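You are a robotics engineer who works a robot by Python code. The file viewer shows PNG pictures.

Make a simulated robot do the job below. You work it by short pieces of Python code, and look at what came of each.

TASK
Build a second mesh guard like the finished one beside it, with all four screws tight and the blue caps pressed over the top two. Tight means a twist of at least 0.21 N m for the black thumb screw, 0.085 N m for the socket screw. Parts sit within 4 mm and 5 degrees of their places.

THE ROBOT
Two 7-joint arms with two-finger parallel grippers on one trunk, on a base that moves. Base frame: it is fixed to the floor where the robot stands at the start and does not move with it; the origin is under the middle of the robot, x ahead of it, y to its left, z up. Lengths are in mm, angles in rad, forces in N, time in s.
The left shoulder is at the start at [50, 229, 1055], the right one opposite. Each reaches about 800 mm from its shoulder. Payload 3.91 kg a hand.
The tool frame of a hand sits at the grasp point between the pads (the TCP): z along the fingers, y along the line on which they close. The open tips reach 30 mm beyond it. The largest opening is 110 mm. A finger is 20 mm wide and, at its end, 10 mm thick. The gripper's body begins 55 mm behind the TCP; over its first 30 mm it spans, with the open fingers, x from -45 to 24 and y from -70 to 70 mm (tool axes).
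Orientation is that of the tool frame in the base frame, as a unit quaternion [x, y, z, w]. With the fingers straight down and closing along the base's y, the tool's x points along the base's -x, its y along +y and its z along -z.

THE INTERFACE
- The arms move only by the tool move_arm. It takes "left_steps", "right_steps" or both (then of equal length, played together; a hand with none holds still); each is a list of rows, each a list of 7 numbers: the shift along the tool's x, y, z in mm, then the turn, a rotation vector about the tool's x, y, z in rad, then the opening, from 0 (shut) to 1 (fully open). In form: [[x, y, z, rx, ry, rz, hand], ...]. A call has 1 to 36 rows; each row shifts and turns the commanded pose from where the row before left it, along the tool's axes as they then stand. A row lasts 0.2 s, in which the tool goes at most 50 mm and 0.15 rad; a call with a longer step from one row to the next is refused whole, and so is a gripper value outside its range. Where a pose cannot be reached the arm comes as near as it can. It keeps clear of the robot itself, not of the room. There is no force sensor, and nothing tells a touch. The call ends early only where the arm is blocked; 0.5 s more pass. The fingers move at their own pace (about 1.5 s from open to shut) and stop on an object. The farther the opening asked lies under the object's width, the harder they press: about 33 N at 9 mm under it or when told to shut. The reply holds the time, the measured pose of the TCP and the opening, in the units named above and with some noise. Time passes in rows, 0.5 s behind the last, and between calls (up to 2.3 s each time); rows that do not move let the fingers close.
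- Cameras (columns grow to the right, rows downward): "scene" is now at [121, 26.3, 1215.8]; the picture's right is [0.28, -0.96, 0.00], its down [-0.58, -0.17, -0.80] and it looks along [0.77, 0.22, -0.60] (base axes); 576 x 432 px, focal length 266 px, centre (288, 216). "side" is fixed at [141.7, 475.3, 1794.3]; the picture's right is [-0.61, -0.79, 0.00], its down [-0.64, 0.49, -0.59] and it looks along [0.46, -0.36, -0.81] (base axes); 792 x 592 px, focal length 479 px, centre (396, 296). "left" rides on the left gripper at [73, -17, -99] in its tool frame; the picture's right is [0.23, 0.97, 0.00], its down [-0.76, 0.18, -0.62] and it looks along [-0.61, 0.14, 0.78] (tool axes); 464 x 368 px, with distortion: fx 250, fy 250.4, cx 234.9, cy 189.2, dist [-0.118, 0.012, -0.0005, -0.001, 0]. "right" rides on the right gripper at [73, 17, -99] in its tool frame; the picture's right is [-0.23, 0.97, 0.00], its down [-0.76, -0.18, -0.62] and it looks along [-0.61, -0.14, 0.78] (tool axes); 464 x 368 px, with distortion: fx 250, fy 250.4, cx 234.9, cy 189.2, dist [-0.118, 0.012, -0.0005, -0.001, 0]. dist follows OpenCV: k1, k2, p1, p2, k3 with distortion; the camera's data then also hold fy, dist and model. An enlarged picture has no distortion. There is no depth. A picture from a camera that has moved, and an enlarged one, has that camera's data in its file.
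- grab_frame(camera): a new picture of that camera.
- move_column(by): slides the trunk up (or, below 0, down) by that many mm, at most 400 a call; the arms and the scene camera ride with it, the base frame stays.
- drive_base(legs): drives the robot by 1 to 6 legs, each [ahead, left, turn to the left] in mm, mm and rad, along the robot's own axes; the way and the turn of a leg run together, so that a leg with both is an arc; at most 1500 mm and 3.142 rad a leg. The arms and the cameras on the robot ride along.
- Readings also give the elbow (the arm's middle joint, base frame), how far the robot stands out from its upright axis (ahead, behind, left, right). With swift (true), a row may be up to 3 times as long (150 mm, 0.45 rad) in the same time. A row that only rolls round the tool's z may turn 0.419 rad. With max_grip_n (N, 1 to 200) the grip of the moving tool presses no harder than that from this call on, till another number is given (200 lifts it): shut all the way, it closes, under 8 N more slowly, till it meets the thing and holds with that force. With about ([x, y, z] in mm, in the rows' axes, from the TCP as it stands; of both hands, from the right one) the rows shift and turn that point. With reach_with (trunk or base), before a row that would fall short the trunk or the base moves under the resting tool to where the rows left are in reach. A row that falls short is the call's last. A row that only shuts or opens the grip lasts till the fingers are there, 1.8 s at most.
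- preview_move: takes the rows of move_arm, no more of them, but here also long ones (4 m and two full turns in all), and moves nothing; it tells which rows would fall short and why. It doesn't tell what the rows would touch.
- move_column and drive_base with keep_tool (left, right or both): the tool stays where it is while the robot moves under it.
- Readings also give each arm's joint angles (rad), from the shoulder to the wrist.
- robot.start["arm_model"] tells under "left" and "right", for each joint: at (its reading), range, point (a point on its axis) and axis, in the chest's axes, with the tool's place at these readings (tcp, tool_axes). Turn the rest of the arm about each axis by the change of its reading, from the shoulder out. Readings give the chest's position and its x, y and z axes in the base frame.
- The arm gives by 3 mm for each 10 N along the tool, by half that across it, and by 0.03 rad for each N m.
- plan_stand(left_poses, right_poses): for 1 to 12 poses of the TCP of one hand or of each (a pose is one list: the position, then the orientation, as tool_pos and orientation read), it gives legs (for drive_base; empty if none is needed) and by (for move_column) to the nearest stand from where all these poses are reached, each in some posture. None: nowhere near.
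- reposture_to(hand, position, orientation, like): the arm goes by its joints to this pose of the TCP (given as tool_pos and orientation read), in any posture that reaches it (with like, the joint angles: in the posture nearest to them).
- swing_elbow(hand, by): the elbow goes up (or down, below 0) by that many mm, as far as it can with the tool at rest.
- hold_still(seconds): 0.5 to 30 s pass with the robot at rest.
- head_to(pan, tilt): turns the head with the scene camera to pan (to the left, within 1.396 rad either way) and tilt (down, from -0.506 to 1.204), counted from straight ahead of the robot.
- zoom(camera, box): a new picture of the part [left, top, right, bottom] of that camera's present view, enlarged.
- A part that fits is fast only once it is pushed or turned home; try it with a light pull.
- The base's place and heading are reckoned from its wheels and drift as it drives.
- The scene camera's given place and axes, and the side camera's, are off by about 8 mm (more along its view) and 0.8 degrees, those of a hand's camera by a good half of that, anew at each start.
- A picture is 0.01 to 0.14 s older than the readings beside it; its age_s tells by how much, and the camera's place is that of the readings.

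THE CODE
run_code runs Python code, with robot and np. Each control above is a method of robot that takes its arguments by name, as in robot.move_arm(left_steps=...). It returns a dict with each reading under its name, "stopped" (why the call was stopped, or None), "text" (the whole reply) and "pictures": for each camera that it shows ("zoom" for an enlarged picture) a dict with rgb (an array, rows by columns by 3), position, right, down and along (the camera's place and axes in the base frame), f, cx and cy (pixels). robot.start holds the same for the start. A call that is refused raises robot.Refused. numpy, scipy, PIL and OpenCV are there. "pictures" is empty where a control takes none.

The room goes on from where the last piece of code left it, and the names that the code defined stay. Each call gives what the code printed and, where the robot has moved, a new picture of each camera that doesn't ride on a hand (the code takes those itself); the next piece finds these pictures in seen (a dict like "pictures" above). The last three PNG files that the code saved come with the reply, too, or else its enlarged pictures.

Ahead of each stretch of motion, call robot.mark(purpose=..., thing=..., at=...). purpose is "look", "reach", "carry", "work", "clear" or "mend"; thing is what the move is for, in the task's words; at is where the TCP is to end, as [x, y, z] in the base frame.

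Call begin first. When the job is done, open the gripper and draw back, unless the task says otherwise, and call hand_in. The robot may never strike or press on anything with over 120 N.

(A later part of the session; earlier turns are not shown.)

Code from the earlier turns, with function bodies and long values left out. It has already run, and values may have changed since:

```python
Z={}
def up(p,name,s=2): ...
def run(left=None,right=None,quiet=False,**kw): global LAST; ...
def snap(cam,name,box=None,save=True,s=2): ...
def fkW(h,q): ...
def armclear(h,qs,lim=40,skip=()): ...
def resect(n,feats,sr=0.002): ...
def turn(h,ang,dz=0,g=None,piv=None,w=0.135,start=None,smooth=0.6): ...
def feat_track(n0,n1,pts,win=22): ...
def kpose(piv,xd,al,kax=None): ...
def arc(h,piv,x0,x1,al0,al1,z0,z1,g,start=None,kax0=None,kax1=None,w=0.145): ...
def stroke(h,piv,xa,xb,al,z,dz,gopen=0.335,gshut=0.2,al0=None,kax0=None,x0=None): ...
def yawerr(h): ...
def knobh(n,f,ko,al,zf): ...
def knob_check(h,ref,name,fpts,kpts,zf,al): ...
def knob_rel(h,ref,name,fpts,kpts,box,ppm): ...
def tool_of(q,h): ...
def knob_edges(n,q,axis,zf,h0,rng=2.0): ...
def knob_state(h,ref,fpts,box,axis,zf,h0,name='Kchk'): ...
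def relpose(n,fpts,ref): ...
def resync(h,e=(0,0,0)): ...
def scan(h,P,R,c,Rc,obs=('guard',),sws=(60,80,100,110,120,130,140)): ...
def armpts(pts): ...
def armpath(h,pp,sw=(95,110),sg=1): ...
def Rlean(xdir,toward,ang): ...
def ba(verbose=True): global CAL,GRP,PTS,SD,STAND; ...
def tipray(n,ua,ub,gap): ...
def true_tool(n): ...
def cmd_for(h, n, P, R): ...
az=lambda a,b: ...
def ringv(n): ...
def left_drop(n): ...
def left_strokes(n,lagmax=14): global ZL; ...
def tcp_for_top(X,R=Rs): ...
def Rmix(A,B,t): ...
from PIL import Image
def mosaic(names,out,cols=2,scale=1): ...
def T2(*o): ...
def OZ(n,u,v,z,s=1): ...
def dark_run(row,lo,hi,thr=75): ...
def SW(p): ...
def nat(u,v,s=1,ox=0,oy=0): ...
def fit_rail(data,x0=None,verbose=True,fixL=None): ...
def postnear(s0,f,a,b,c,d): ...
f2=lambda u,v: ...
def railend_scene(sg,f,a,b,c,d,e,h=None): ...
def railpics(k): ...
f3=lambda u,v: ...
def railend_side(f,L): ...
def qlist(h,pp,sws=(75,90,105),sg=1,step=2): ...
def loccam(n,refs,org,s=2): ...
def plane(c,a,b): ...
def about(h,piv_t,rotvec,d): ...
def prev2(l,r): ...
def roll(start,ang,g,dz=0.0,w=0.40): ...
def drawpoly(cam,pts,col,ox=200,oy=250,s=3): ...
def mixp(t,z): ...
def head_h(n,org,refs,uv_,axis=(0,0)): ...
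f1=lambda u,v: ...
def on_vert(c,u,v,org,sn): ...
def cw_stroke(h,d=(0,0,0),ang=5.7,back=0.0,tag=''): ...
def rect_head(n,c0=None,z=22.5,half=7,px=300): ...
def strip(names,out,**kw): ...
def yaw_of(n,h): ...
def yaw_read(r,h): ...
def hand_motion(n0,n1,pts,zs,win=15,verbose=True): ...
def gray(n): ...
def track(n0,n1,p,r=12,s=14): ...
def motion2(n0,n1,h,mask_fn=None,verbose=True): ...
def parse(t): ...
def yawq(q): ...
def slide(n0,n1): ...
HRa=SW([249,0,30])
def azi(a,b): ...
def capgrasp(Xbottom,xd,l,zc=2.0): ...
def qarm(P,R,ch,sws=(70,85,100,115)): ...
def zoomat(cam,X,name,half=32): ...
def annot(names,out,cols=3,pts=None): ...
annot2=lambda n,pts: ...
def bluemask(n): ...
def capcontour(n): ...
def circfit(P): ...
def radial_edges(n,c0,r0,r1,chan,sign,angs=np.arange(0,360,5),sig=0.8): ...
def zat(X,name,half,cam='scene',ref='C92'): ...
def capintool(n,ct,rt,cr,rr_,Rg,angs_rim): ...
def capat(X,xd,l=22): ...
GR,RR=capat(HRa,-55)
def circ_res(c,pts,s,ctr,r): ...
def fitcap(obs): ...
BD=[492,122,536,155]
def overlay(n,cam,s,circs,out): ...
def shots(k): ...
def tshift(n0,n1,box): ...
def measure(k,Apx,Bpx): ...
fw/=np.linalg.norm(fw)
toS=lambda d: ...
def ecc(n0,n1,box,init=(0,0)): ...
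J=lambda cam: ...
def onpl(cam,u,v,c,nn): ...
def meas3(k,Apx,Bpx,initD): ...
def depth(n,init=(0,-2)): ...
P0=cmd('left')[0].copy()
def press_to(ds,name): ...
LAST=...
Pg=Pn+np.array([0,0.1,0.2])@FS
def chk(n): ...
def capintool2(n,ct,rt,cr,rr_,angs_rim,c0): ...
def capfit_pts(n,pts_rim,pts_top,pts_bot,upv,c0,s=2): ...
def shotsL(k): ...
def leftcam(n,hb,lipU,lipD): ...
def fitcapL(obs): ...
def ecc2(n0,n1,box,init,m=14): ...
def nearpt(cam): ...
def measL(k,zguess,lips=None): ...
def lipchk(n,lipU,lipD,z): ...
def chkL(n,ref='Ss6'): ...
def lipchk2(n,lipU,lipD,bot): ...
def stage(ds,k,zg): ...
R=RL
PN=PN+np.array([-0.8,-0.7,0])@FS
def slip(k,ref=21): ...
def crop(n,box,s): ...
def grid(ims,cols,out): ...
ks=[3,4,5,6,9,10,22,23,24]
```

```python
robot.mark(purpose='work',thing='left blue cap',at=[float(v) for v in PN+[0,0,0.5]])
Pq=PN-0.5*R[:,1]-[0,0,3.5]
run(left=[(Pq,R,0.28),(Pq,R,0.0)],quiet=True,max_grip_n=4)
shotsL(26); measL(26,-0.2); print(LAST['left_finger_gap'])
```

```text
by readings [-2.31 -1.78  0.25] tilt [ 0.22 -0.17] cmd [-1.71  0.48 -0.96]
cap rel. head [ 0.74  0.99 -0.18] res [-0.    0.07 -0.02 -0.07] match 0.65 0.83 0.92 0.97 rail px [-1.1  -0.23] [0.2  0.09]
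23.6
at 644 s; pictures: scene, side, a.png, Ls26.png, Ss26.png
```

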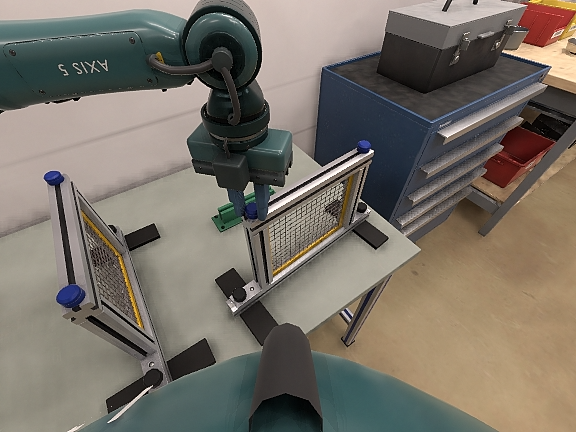

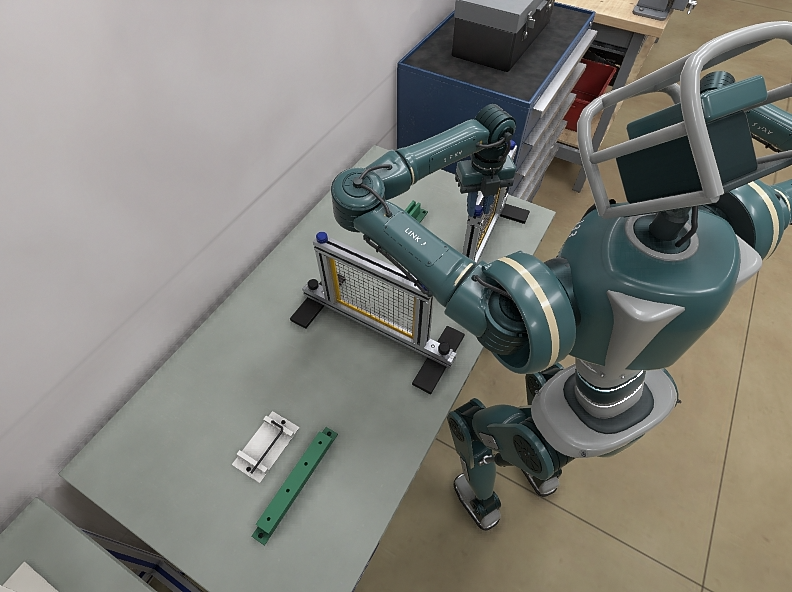

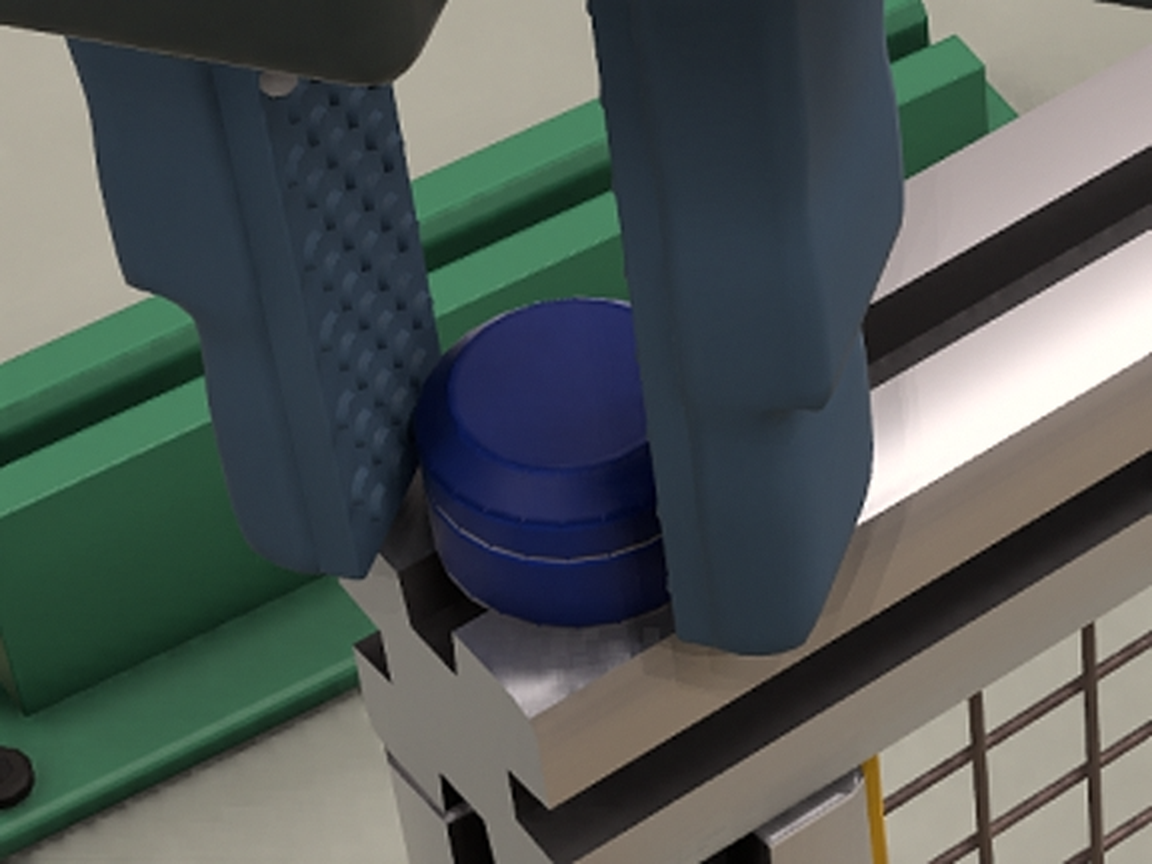

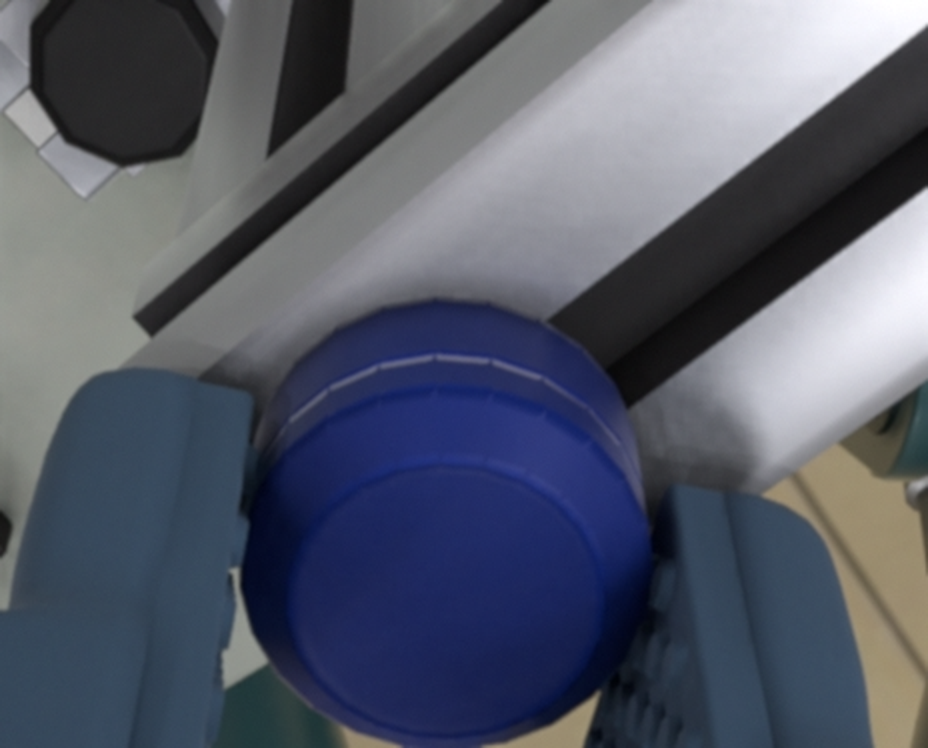

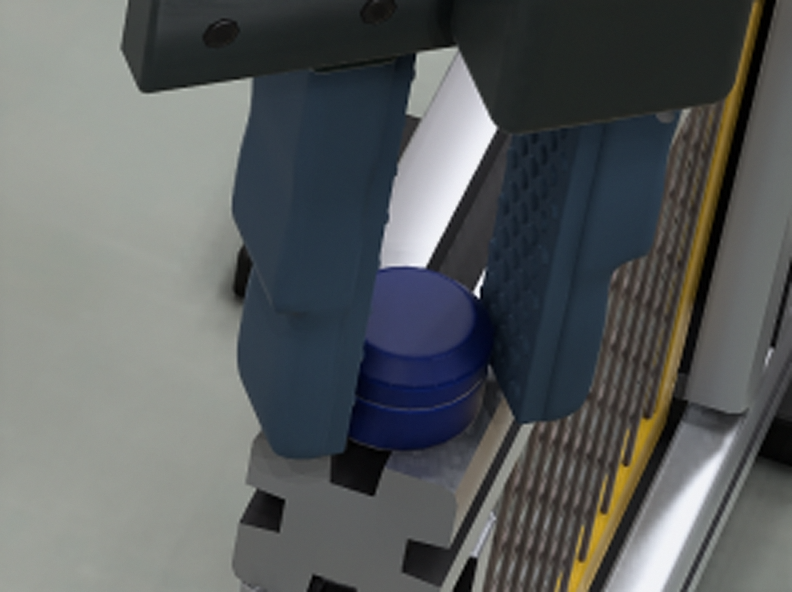

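```python
run(left=[(Pq+[0,0,d],R,0.0) for d in (0.6,1.2,1.7)],quiet=True)
shotsL(27); measL(27,-0.2); print(LAST['left_finger_gap'])
def slip2(k,ref):
    d,mm=ecc2('Ls%d'%ref,'Ls%d'%k,(170,165,280,250),(0,0),m=20)
    g,mg=ecc2('Ss%d'%ref,'Ss%d'%k,(520,200,640,330),(0,-3),m=16)
    c,mc=ecc2('Ss%d'%ref,'Ss%d'%k,(385,260,480,440),(0,-3),m=16)
    print('   hand cam: cap px',d.round(1),mm,'| side: finger px',g.round(1),mg,'cap px',c.round(1),mc)
slip2(27,26)
```

```text
by readings [-2.3  -1.82  0.23] tilt [ 0.3  -0.14] cmd [-1.71  0.48  0.74]
cap rel. head [ 0.82  0.99 -0.28] res [-0.    0.04 -0.01 -0.04] match 0.64 0.83 0.91 0.97 rail px [-0.88 -0.64] [0.19 0.09]
23.6
   hand cam: cap px [-0.1  0. ] 0.98 | side: finger px [ 0.  -0.1] 0.97 cap px [-0.  -0.1] 0.98
at 645 s; pictures: scene, side, a.png, Ls27.png, Ss27.png
```

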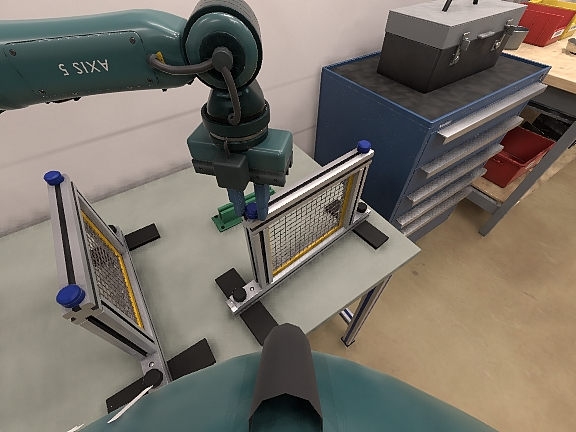

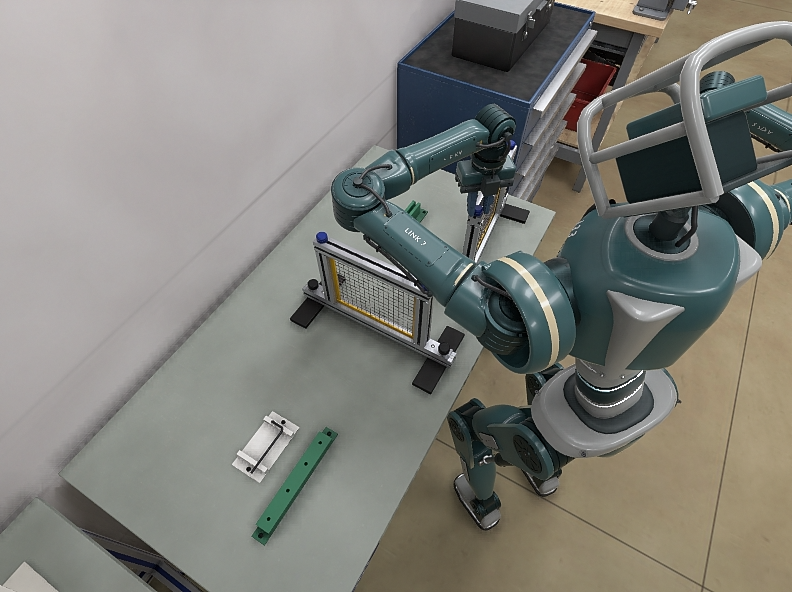

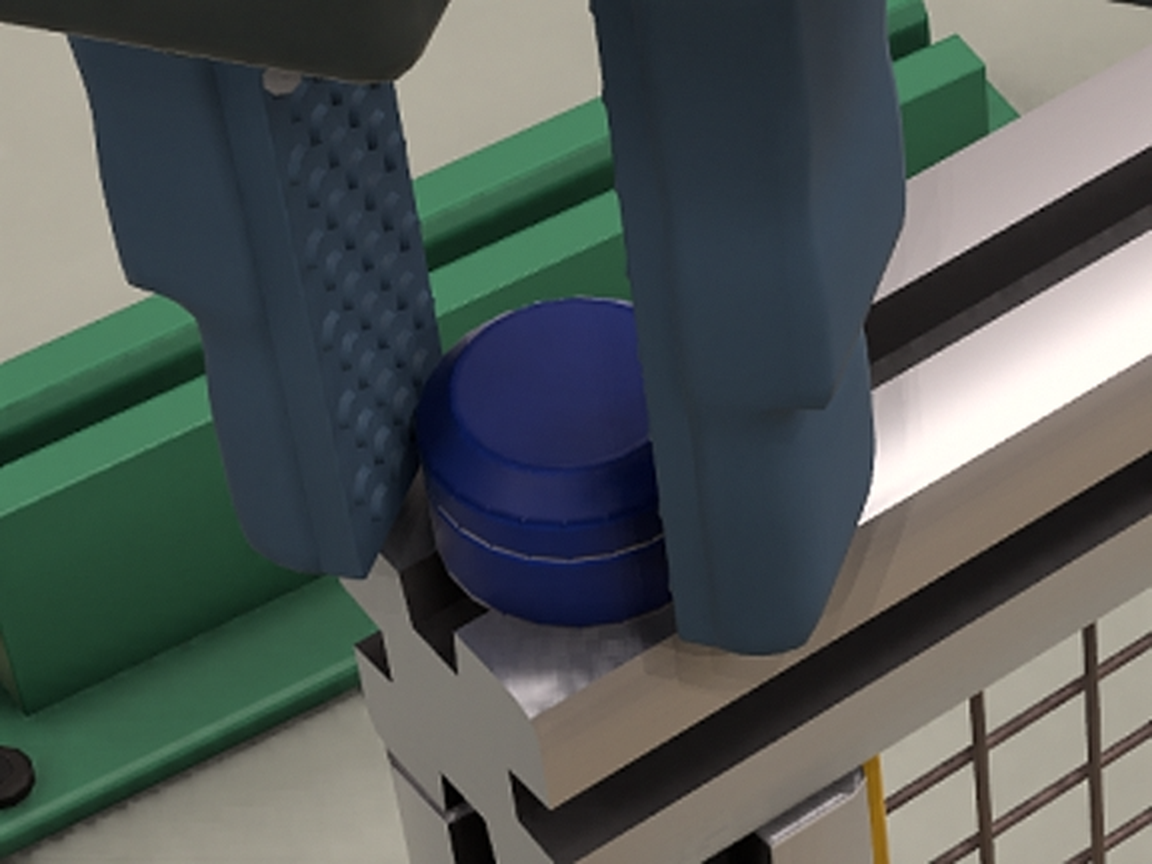

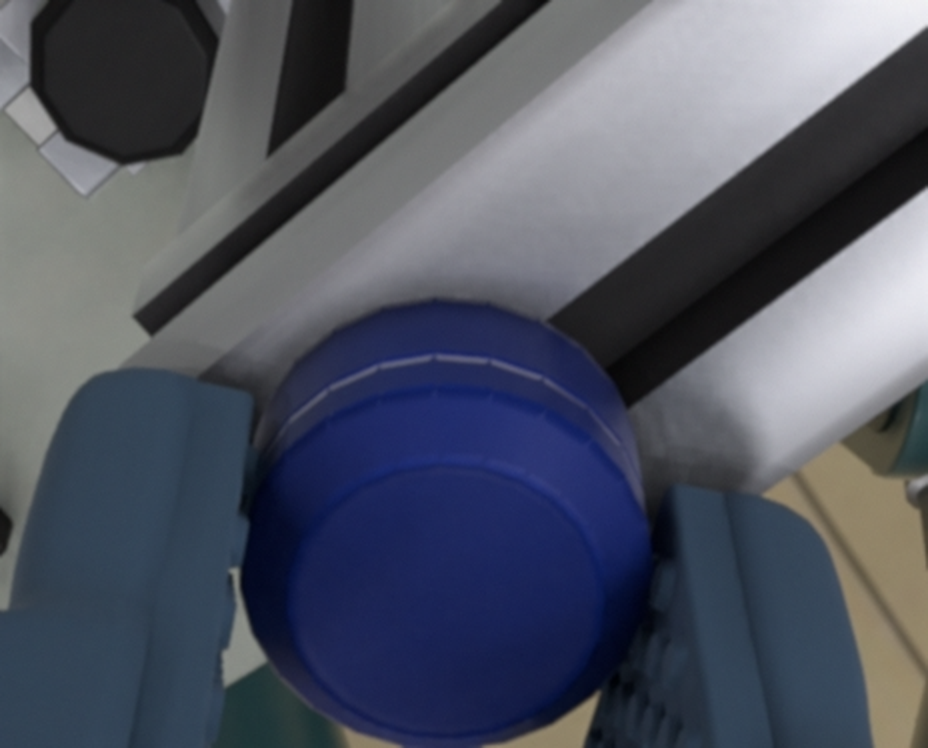

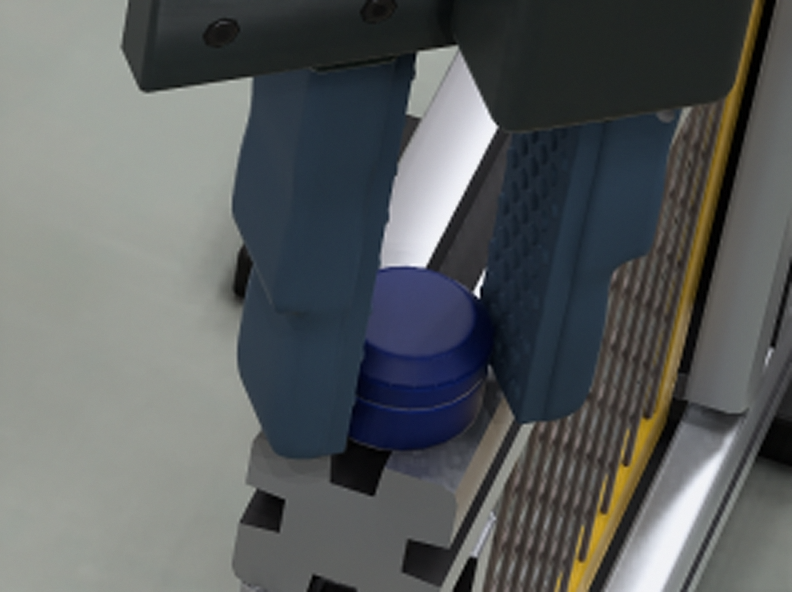

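```python
robot.mark(purpose='clear',thing='left blue cap',at=[float(v) for v in Pq+[0,0,1.7]])
run(left=[(Pq+[0,0,1.7],R,0.3)],quiet=True)
shotsL(28); measL(28,-0.2); print(LAST['left_finger_gap'])
print('hand body px',ecc2('Ss27','Ss28',(130,10,250,90),(0,-8),m=10) if False else '', ecc2('Ss27','Ss28',(500,80,740,140),(0,-6),m=14))
```

```text
by readings [-1.48 -0.22  2.8 ] tilt [ 0.2  -0.19] cmd [-1.71  0.48  0.74]
cap rel. head [ 0.74  0.97 -0.15] res [-0.    0.06 -0.02 -0.07] match 0.75 0.83 0.92 0.97 rail px [-0.12 -0.05] [0.21 0.11]
32.4
hand body px  (array([  2.85, -13.06]), 0.75)
at 645 s; pictures: scene, side, a.png, Ls28.png, Ss28.png
```

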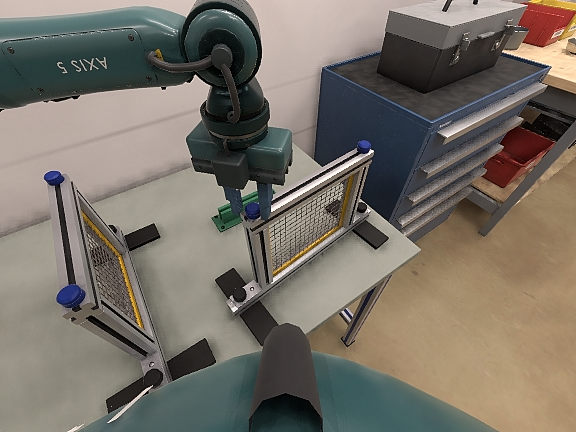

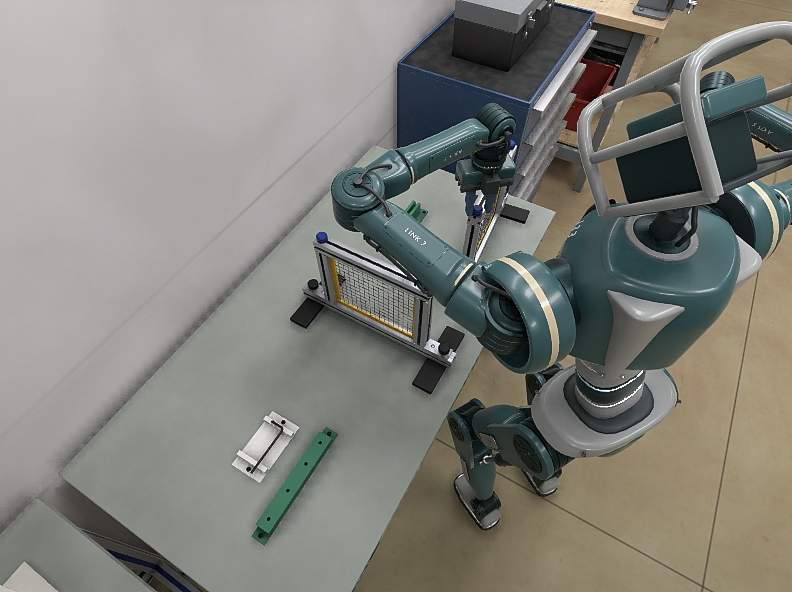

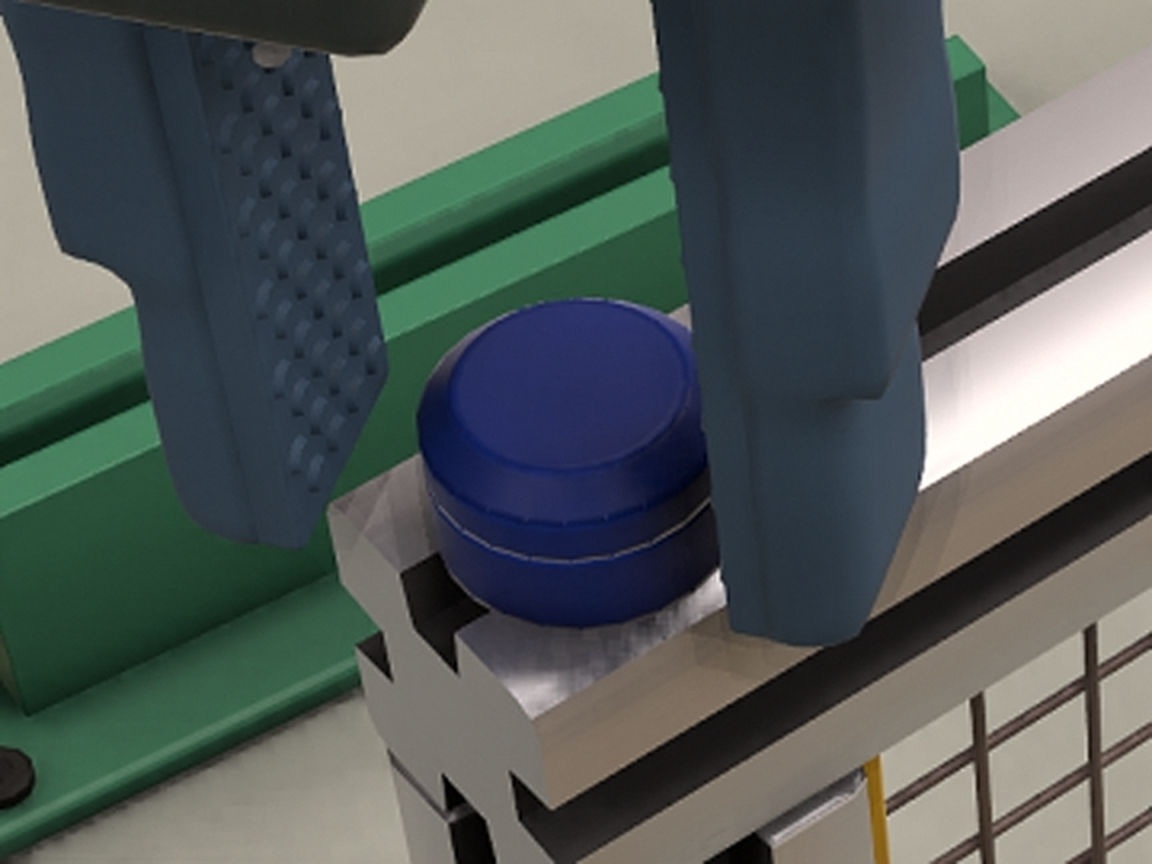

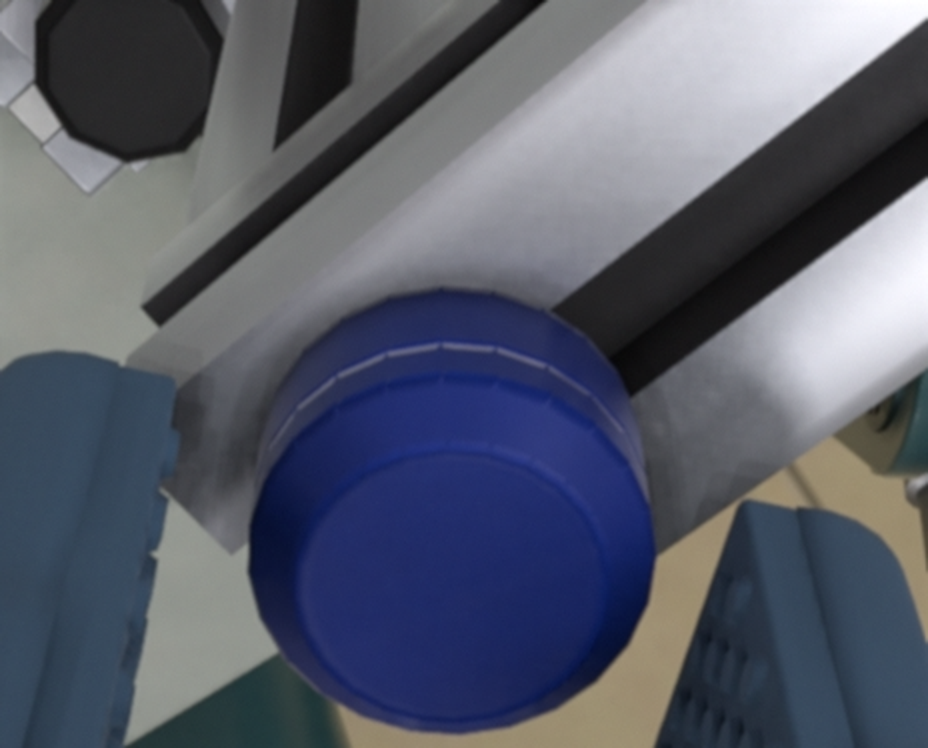

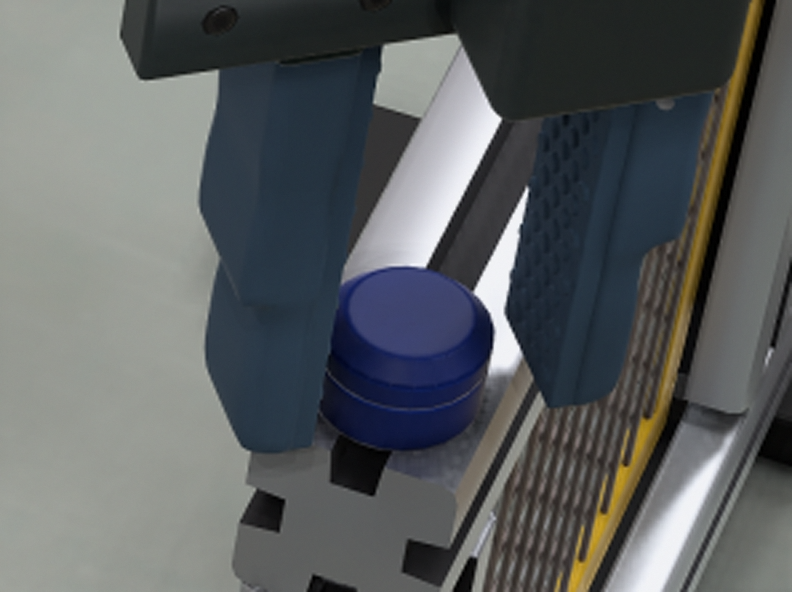

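```python
keys=[k for k in Z if k.startswith('S3')]; print(keys)
for n in keys:
    if Z[n]['rgb'].shape==Z['S310']['rgb'].shape and abs(Z[n]['f']-Z['S310']['f'])<1 and abs(Z[n]['cx']-Z['S310']['cx'])<1:
        try: depth(n,init=(0,2))
        except Exception as e: print(n,'x')
zat(HRa+[0,0,7],'CR1',14,ref='C92') if False else None
snap('scene','CR1',[348,136,380,160],save=False); up(Z['CR1'],'a.png',2)
snap('side','SR1',BD)
print('P0',P0,'Pg',Pg,'fw',fw); print(RR)
```

```text
['S30', 'S36', 'S300', 'S301', 'S302', 'S303', 'S304', 'S305', 'S306', 'S307', 'S308', 'S309', 'S310', 'S311', 'S312', 'S313', 'S314', 'S315', 'S316', 'S317', 'S318', 'S319', 'S320', 'S321', 'S330', 'S331', 'S332', 'S333', 'S334', 'S335', 'S340', 'S341', 'S342', 'S343', 'S324', 'S350', 'S351', 'S352', 'S353', 'S354', 'S360', 'S370']
S302 cap px [ 6 -4] -0.09 rail px [0.1  0.23] -> z rel. loose rest 0.80 mm
S303 cap px [-5.52  4.58] 0.05 rail px [0.08 0.16] -> z rel. loose rest -0.83 mm
S304 cap px [ 5.42 -0.7 ] -0.08 rail px [0.06 0.14] -> z rel. loose rest 0.16 mm
S305 cap px [ 4.24 -1.47] -0.09 rail px [0.04 0.09] -> z rel. loose rest 0.29 mm
S306 cap px [ 4.77 -3.51] -0.02 rail px [0.06 0.14] -> z rel. loose rest 0.69 mm
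S307 cap px [-2.14  1.94] 0.8 rail px [0.03 0.06] -> z rel. loose rest -0.35 mm
S308 cap px [-2.3  3.3] 0.78 rail px [0. 0.] -> z rel. loose rest -0.62 mm
S309 cap px [-2.36  3.14] 0.79 rail px [-0.03 -0.09] -> z rel. loose rest -0.61 mm
S310 cap px [-0. -0.] 1.0 rail px [0.01 0.02] -> z rel. loose rest 0.00 mm
S311 cap px [-0.05 -0.16] 0.94 rail px [0.01 0.03] -> z rel. loose rest 0.04 mm
S312 cap px [0.19 0.21] 0.83 rail px [0.03 0.04] -> z rel. loose rest -0.03 mm
S313 cap px [ 2.98 -3.64] 0.51 rail px [-0.01 -0.03] -> z rel. loose rest 0.68 mm
S314 cap px [1 8] 0.08 rail px [-0.03 -0.07] -> z rel. loose rest -1.52 mm
S315 cap px [6 1] -0.08 rail px [-0.03 -0.07] -> z rel. loose rest -0.20 mm
S316 cap px [ 6 -4] -0.01 rail px [-0.03 -0.08] -> z rel. loose rest 0.74 mm
S317 cap px [-1.11  3.95] 0.79 rail px [-0.05 -0.12] -> z rel. loose rest -0.77 mm
S318 cap px [-1.21  3.87] 0.8 rail px [-0.05 -0.12] -> z rel. loose rest -0.75 mm
S319 cap px [-1.3   3.71] 0.8 rail px [-0.08 -0.2 ] -> z rel. loose rest -0.73 mm
S320 cap px [ 0.62 -0.88] 0.91 rail px [-0.05 -0.13] -> z rel. loose rest 0.14 mm
S321 cap px [ 0.09 -0.3 ] 0.93 rail px [-0.07 -0.17] -> z rel. loose rest 0.02 mm
S330 cap px [0.23 1.52] 0.89 rail px [-0.07 -0.17] -> z rel. loose rest -0.32 mm
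S331 cap px [-0.64  1.26] 0.89 rail px [-0.09 -0.2 ] -> z rel. loose rest -0.27 mm
S332 cap px [-1.01  3.59] 0.89 rail px [-0.1  -0.24] -> z rel. loose rest -0.72 mm
S333 cap px [-1.11  3.89] 0.89 rail px [-0.1  -0.22] -> z rel. loose rest -0.77 mm
S334 cap px [-1.27  3.99] 0.89 rail px [-0.12 -0.28] -> z rel. loose rest -0.80 mm
S335 cap px [-0.5   0.36] 0.92 rail px [-0.11 -0.25] -> z rel. loose rest -0.11 mm
S340 cap px [-0.49  0.37] 0.92 rail px [-0.11 -0.24] -> z rel. loose rest -0.11 mm
S341 cap px [-0.49  0.35] 0.92 rail px [-0.11 -0.24] -> z rel. loose rest -0.11 mm
S342 cap px [-0.5   0.37] 0.92 rail px [-0.11 -0.24] -> z rel. loose rest -0.11 mm
S324 cap px [-0.64  0.05] 0.91 rail px [-0.09 -0.21] -> z rel. loose rest -0.05 mm
S350 cap px [-0.87  0.06] 0.86 rail px [-0.13 -0.31] -> z rel. loose rest -0.07 mm
S351 cap px [-0.91  0.06] 0.86 rail px [-0.14 -0.33] -> z rel. loose rest -0.07 mm
S352 cap px [-0.8  -0.01] 0.87 rail px [-0.14 -0.33] -> z rel. loose rest -0.06 mm
S353 cap px [-0.73 -0.04] 0.86 rail px [-0.15 -0.37] -> z rel. loose rest -0.06 mm
S354 cap px [-0.5   0.12] 0.94 rail px [-0.11 -0.27] -> z rel. loose rest -0.07 mm
P0 [ 756.49 -362.33 1086.64] Pg [ 754.38 -358.08 1072.46] fw [ 0.57 -0.82  0.  ]
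[[ 0.53 -0.82  0.21]
 [-0.76 -0.57 -0.31]
 [ 0.37 -0.   -0.93]]
at 645 s; pictures: a.png, SR1.png
```

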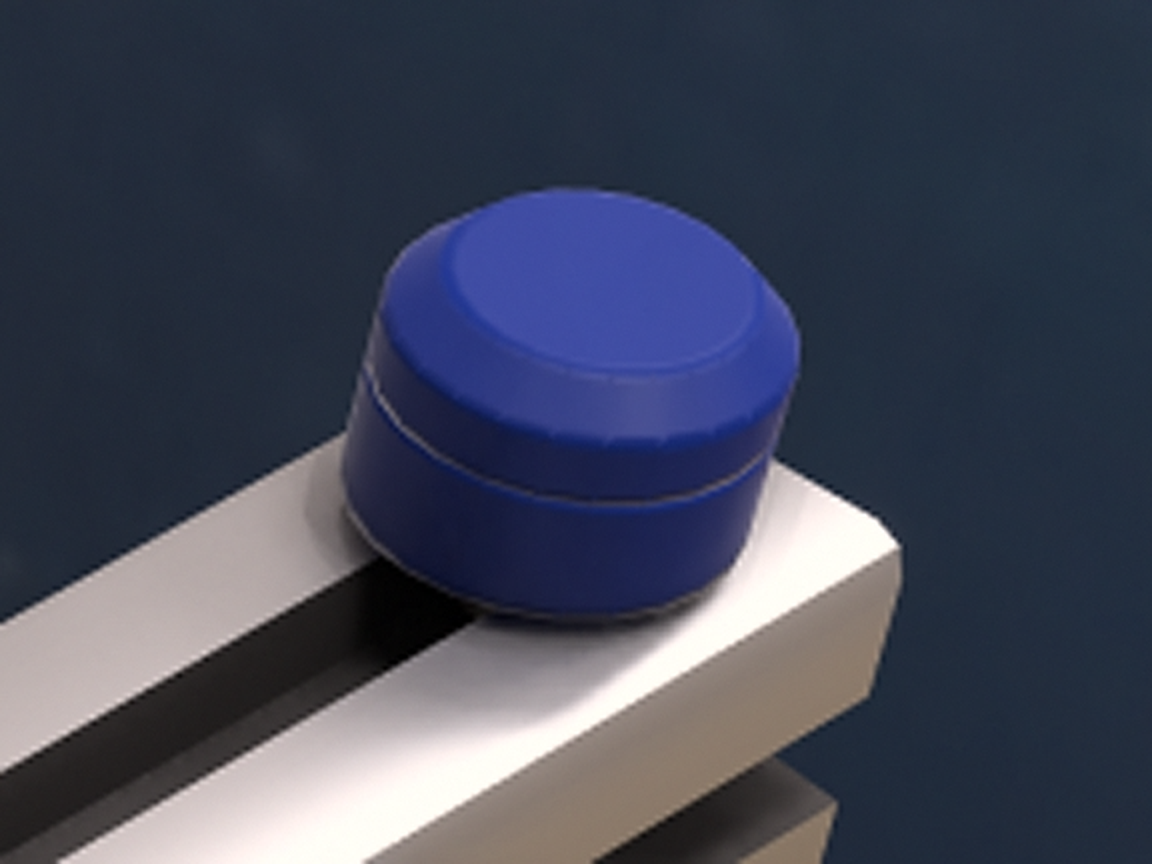

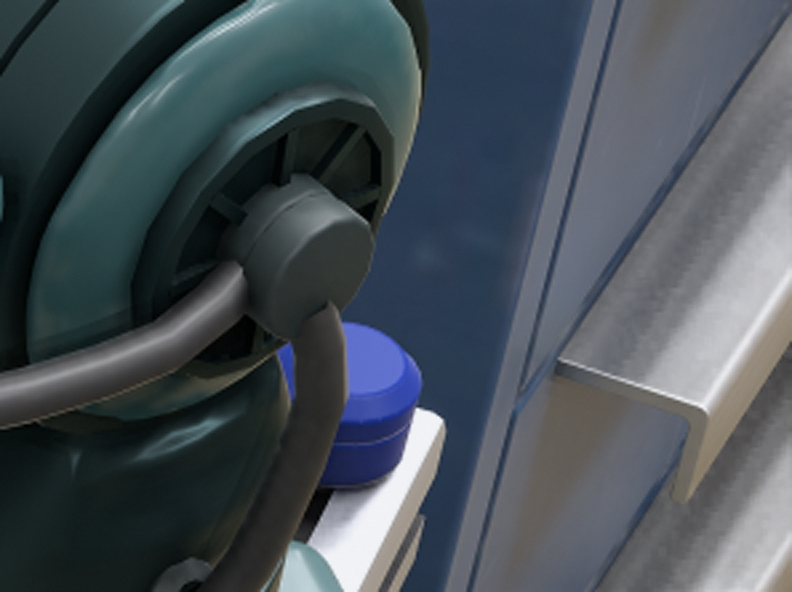

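```python
print([ (k,Z[k]['mount']) for k in list(Z)[-260:] if not k.startswith(('Cs','Ls','Ss'))])
mosaic(['S300','S301','S302','S315'],'m.png',cols=2)
```

```text
[('R79C', 'right'), ('R79d', 'right'), ('R79D', 'right'), ('R80a', 'right'), ('R80A', 'right'), ('R80b', 'right'), ('R80B', 'right'), ('R80c', 'right'), ('R80C', 'right'), ('L81z', 'left'), ('S81L', 'side'), ('C81R', 'scene'), ('L82z', 'left'), ('S82L', 'side'), ('L83z', 'left'), ('S83L', 'side'), ('L84z', 'left'), ('S84L', 'side'), ('L85z', 'left'), ('S85L', 'side'), ('L86a', 'left'), ('L86b', 'left'), ('L86B', 'left'), ('S86L', 'side'), ('L87a', 'left'), ('L87b', 'left'), ('L87c', 'left'), ('L87C', 'left'), ('S87L', 'side'), ('L87D', 'left'), ('L87d', 'left'), ('S88L', 'side'), ('Scap1', 'side'), ('Scap2', 'side'), ('ScapF', 'side'), ('ScapN', 'side'), ('CcapN', 'scene'), ('C88L', 'scene'), ('C89', 'scene'), ('C90', 'scene'), ('C91capNear', 'scene'), ('C91capFar', 'scene'), ('C91boltP', 'scene'), ('C91fLp', 'scene'), ('C91HR', 'scene'), ('C91thNear', 'scene'), ('L200', 'left'), ('S300', 'side'), ('L201', 'left'), ('L202', 'left'), ('L203', 'left'), ('L204', 'left'), ('C92', 'scene'), ('C93', 'scene'), ('C94', 'scene'), ('C95', 'scene'), ('S301', 'side'), ('L205', 'left'), ('L206', 'left'), ('C96', 'scene'), ('C97', 'scene'), ('L207', 'left'), ('L208', 'left'), ('R207', 'right'), ('L209', 'left'), ('S302', 'side'), ('C98', 'scene'), ('L210', 'left'), ('S303', 'side'), ('C99', 'scene'), ('L211', 'left'), ('S304', 'side'), ('C100', 'scene'), ('L212', 'left'), ('S305', 'side'), ('C101', 'scene'), ('L213', 'left'), ('S306', 'side'), ('C102', 'scene'), ('L214', 'left'), ('S307', 'side'), ('C103', 'scene'), ('C104', 'scene'), ('S308', 'side'), ('S309', 'side'), ('L215', 'left'), ('L216', 'left'), ('C105', 'scene'),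 ('S310', 'side'), ('L217', 'left'), ('C106', 'scene'), ('L218', 'left'), ('S311', 'side'), ('C107', 'scene'), ('L219', 'left'), ('S312', 'side'), ('C108', 'scene'), ('L220', 'left'), ('S313', 'side'), ('C109', 'scene'), ('L221', 'left'), ('S314', 'side'), ('L230', 'left'), ('C110', 'scene'), ('L222', 'left'), ('S315', 'side'), ('C111', 'scene'), ('L223', 'left'), ('S316', 'side'), ('C112', 'scene'), ('L224', 'left'), ('S317', 'side'), ('C113', 'scene'), ('L225', 'left'), ('S318', 'side'), ('C114', 'scene'), ('L226', 'left'), ('S319', 'side'), ('C115', 'scene'), ('L227', 'left'), ('S320', 'side'), ('C116', 'scene'), ('L228', 'left'), ('S321', 'side'), ('S330', 'side'), ('S331', 'side'), ('S332', 'side'), ('S333', 'side'), ('S334', 'side'), ('S335', 'side'), ('S340', 'side'), ('S341', 'side'), ('S342', 'side'), ('S343', 'side'), ('C117', 'scene'), ('C118', 'scene'), ('C119', 'scene'), ('L231', 'left'), ('S324', 'side'), ('S350', 'side'), ('S351', 'side'), ('S352', 'side'), ('S353', 'side'), ('L240', 'left'), ('S354', 'side'), ('L241', 'left'), ('L242', 'left'), ('R250', 'right'), ('S360', 'side'), ('L243', 'left'), ('L244', 'left'), ('S370', 'side'), ('C120', 'scene'), ('C121', 'scene'), ('C122', 'scene'), ('Sp0', 'side'), ('Sp1', 'side'), ('Sp2', 'side'), ('Lp2', 'left'), ('Sp3', 'side'), ('Lp3', 'left'), ('Sq0', 'side'), ('Lq0', 'left'), ('Sq1', 'side'), ('Sq2', 'side'), ('Lq2', 'left'), ('St0', 'side'), ('St1', 'side'), ('St2', 'side'), ('Sfull', 'side'), ('Fin1', 'scene'), ('CR1', 'scene'), ('SR1', 'side')]
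at 645 s; pictures: m.png
```

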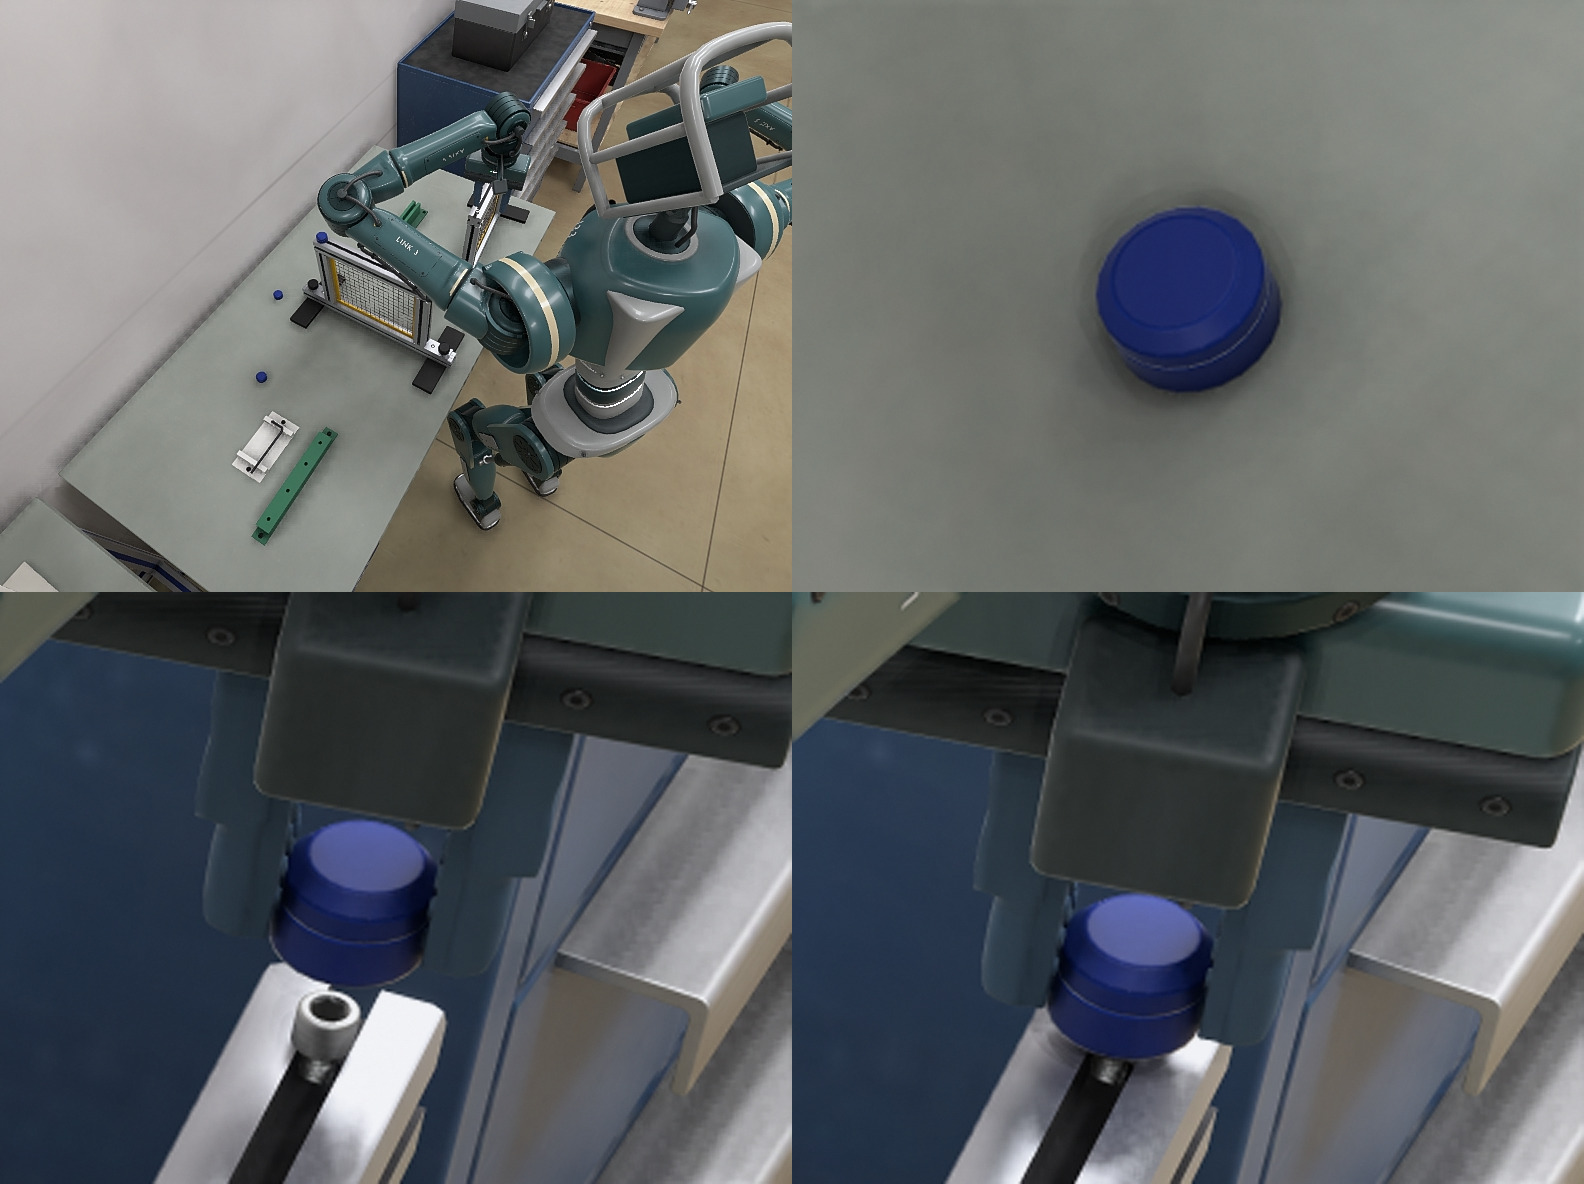

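```python
grid([crop('S302',(260,360,410,510),5),crop('Ss0',(325,305,475,455),5)],2,'m.png')
mosaic(['C98','C91HR','C99','C110'],'m2.png',cols=2,scale=1.4)
print(Z['C98']['f'],Z['C91HR']['f'],Z['Cs0']['f'])
```

```text
3191.0 1914.6 2552.8
at 645 s; pictures: m.png, m2.png
```

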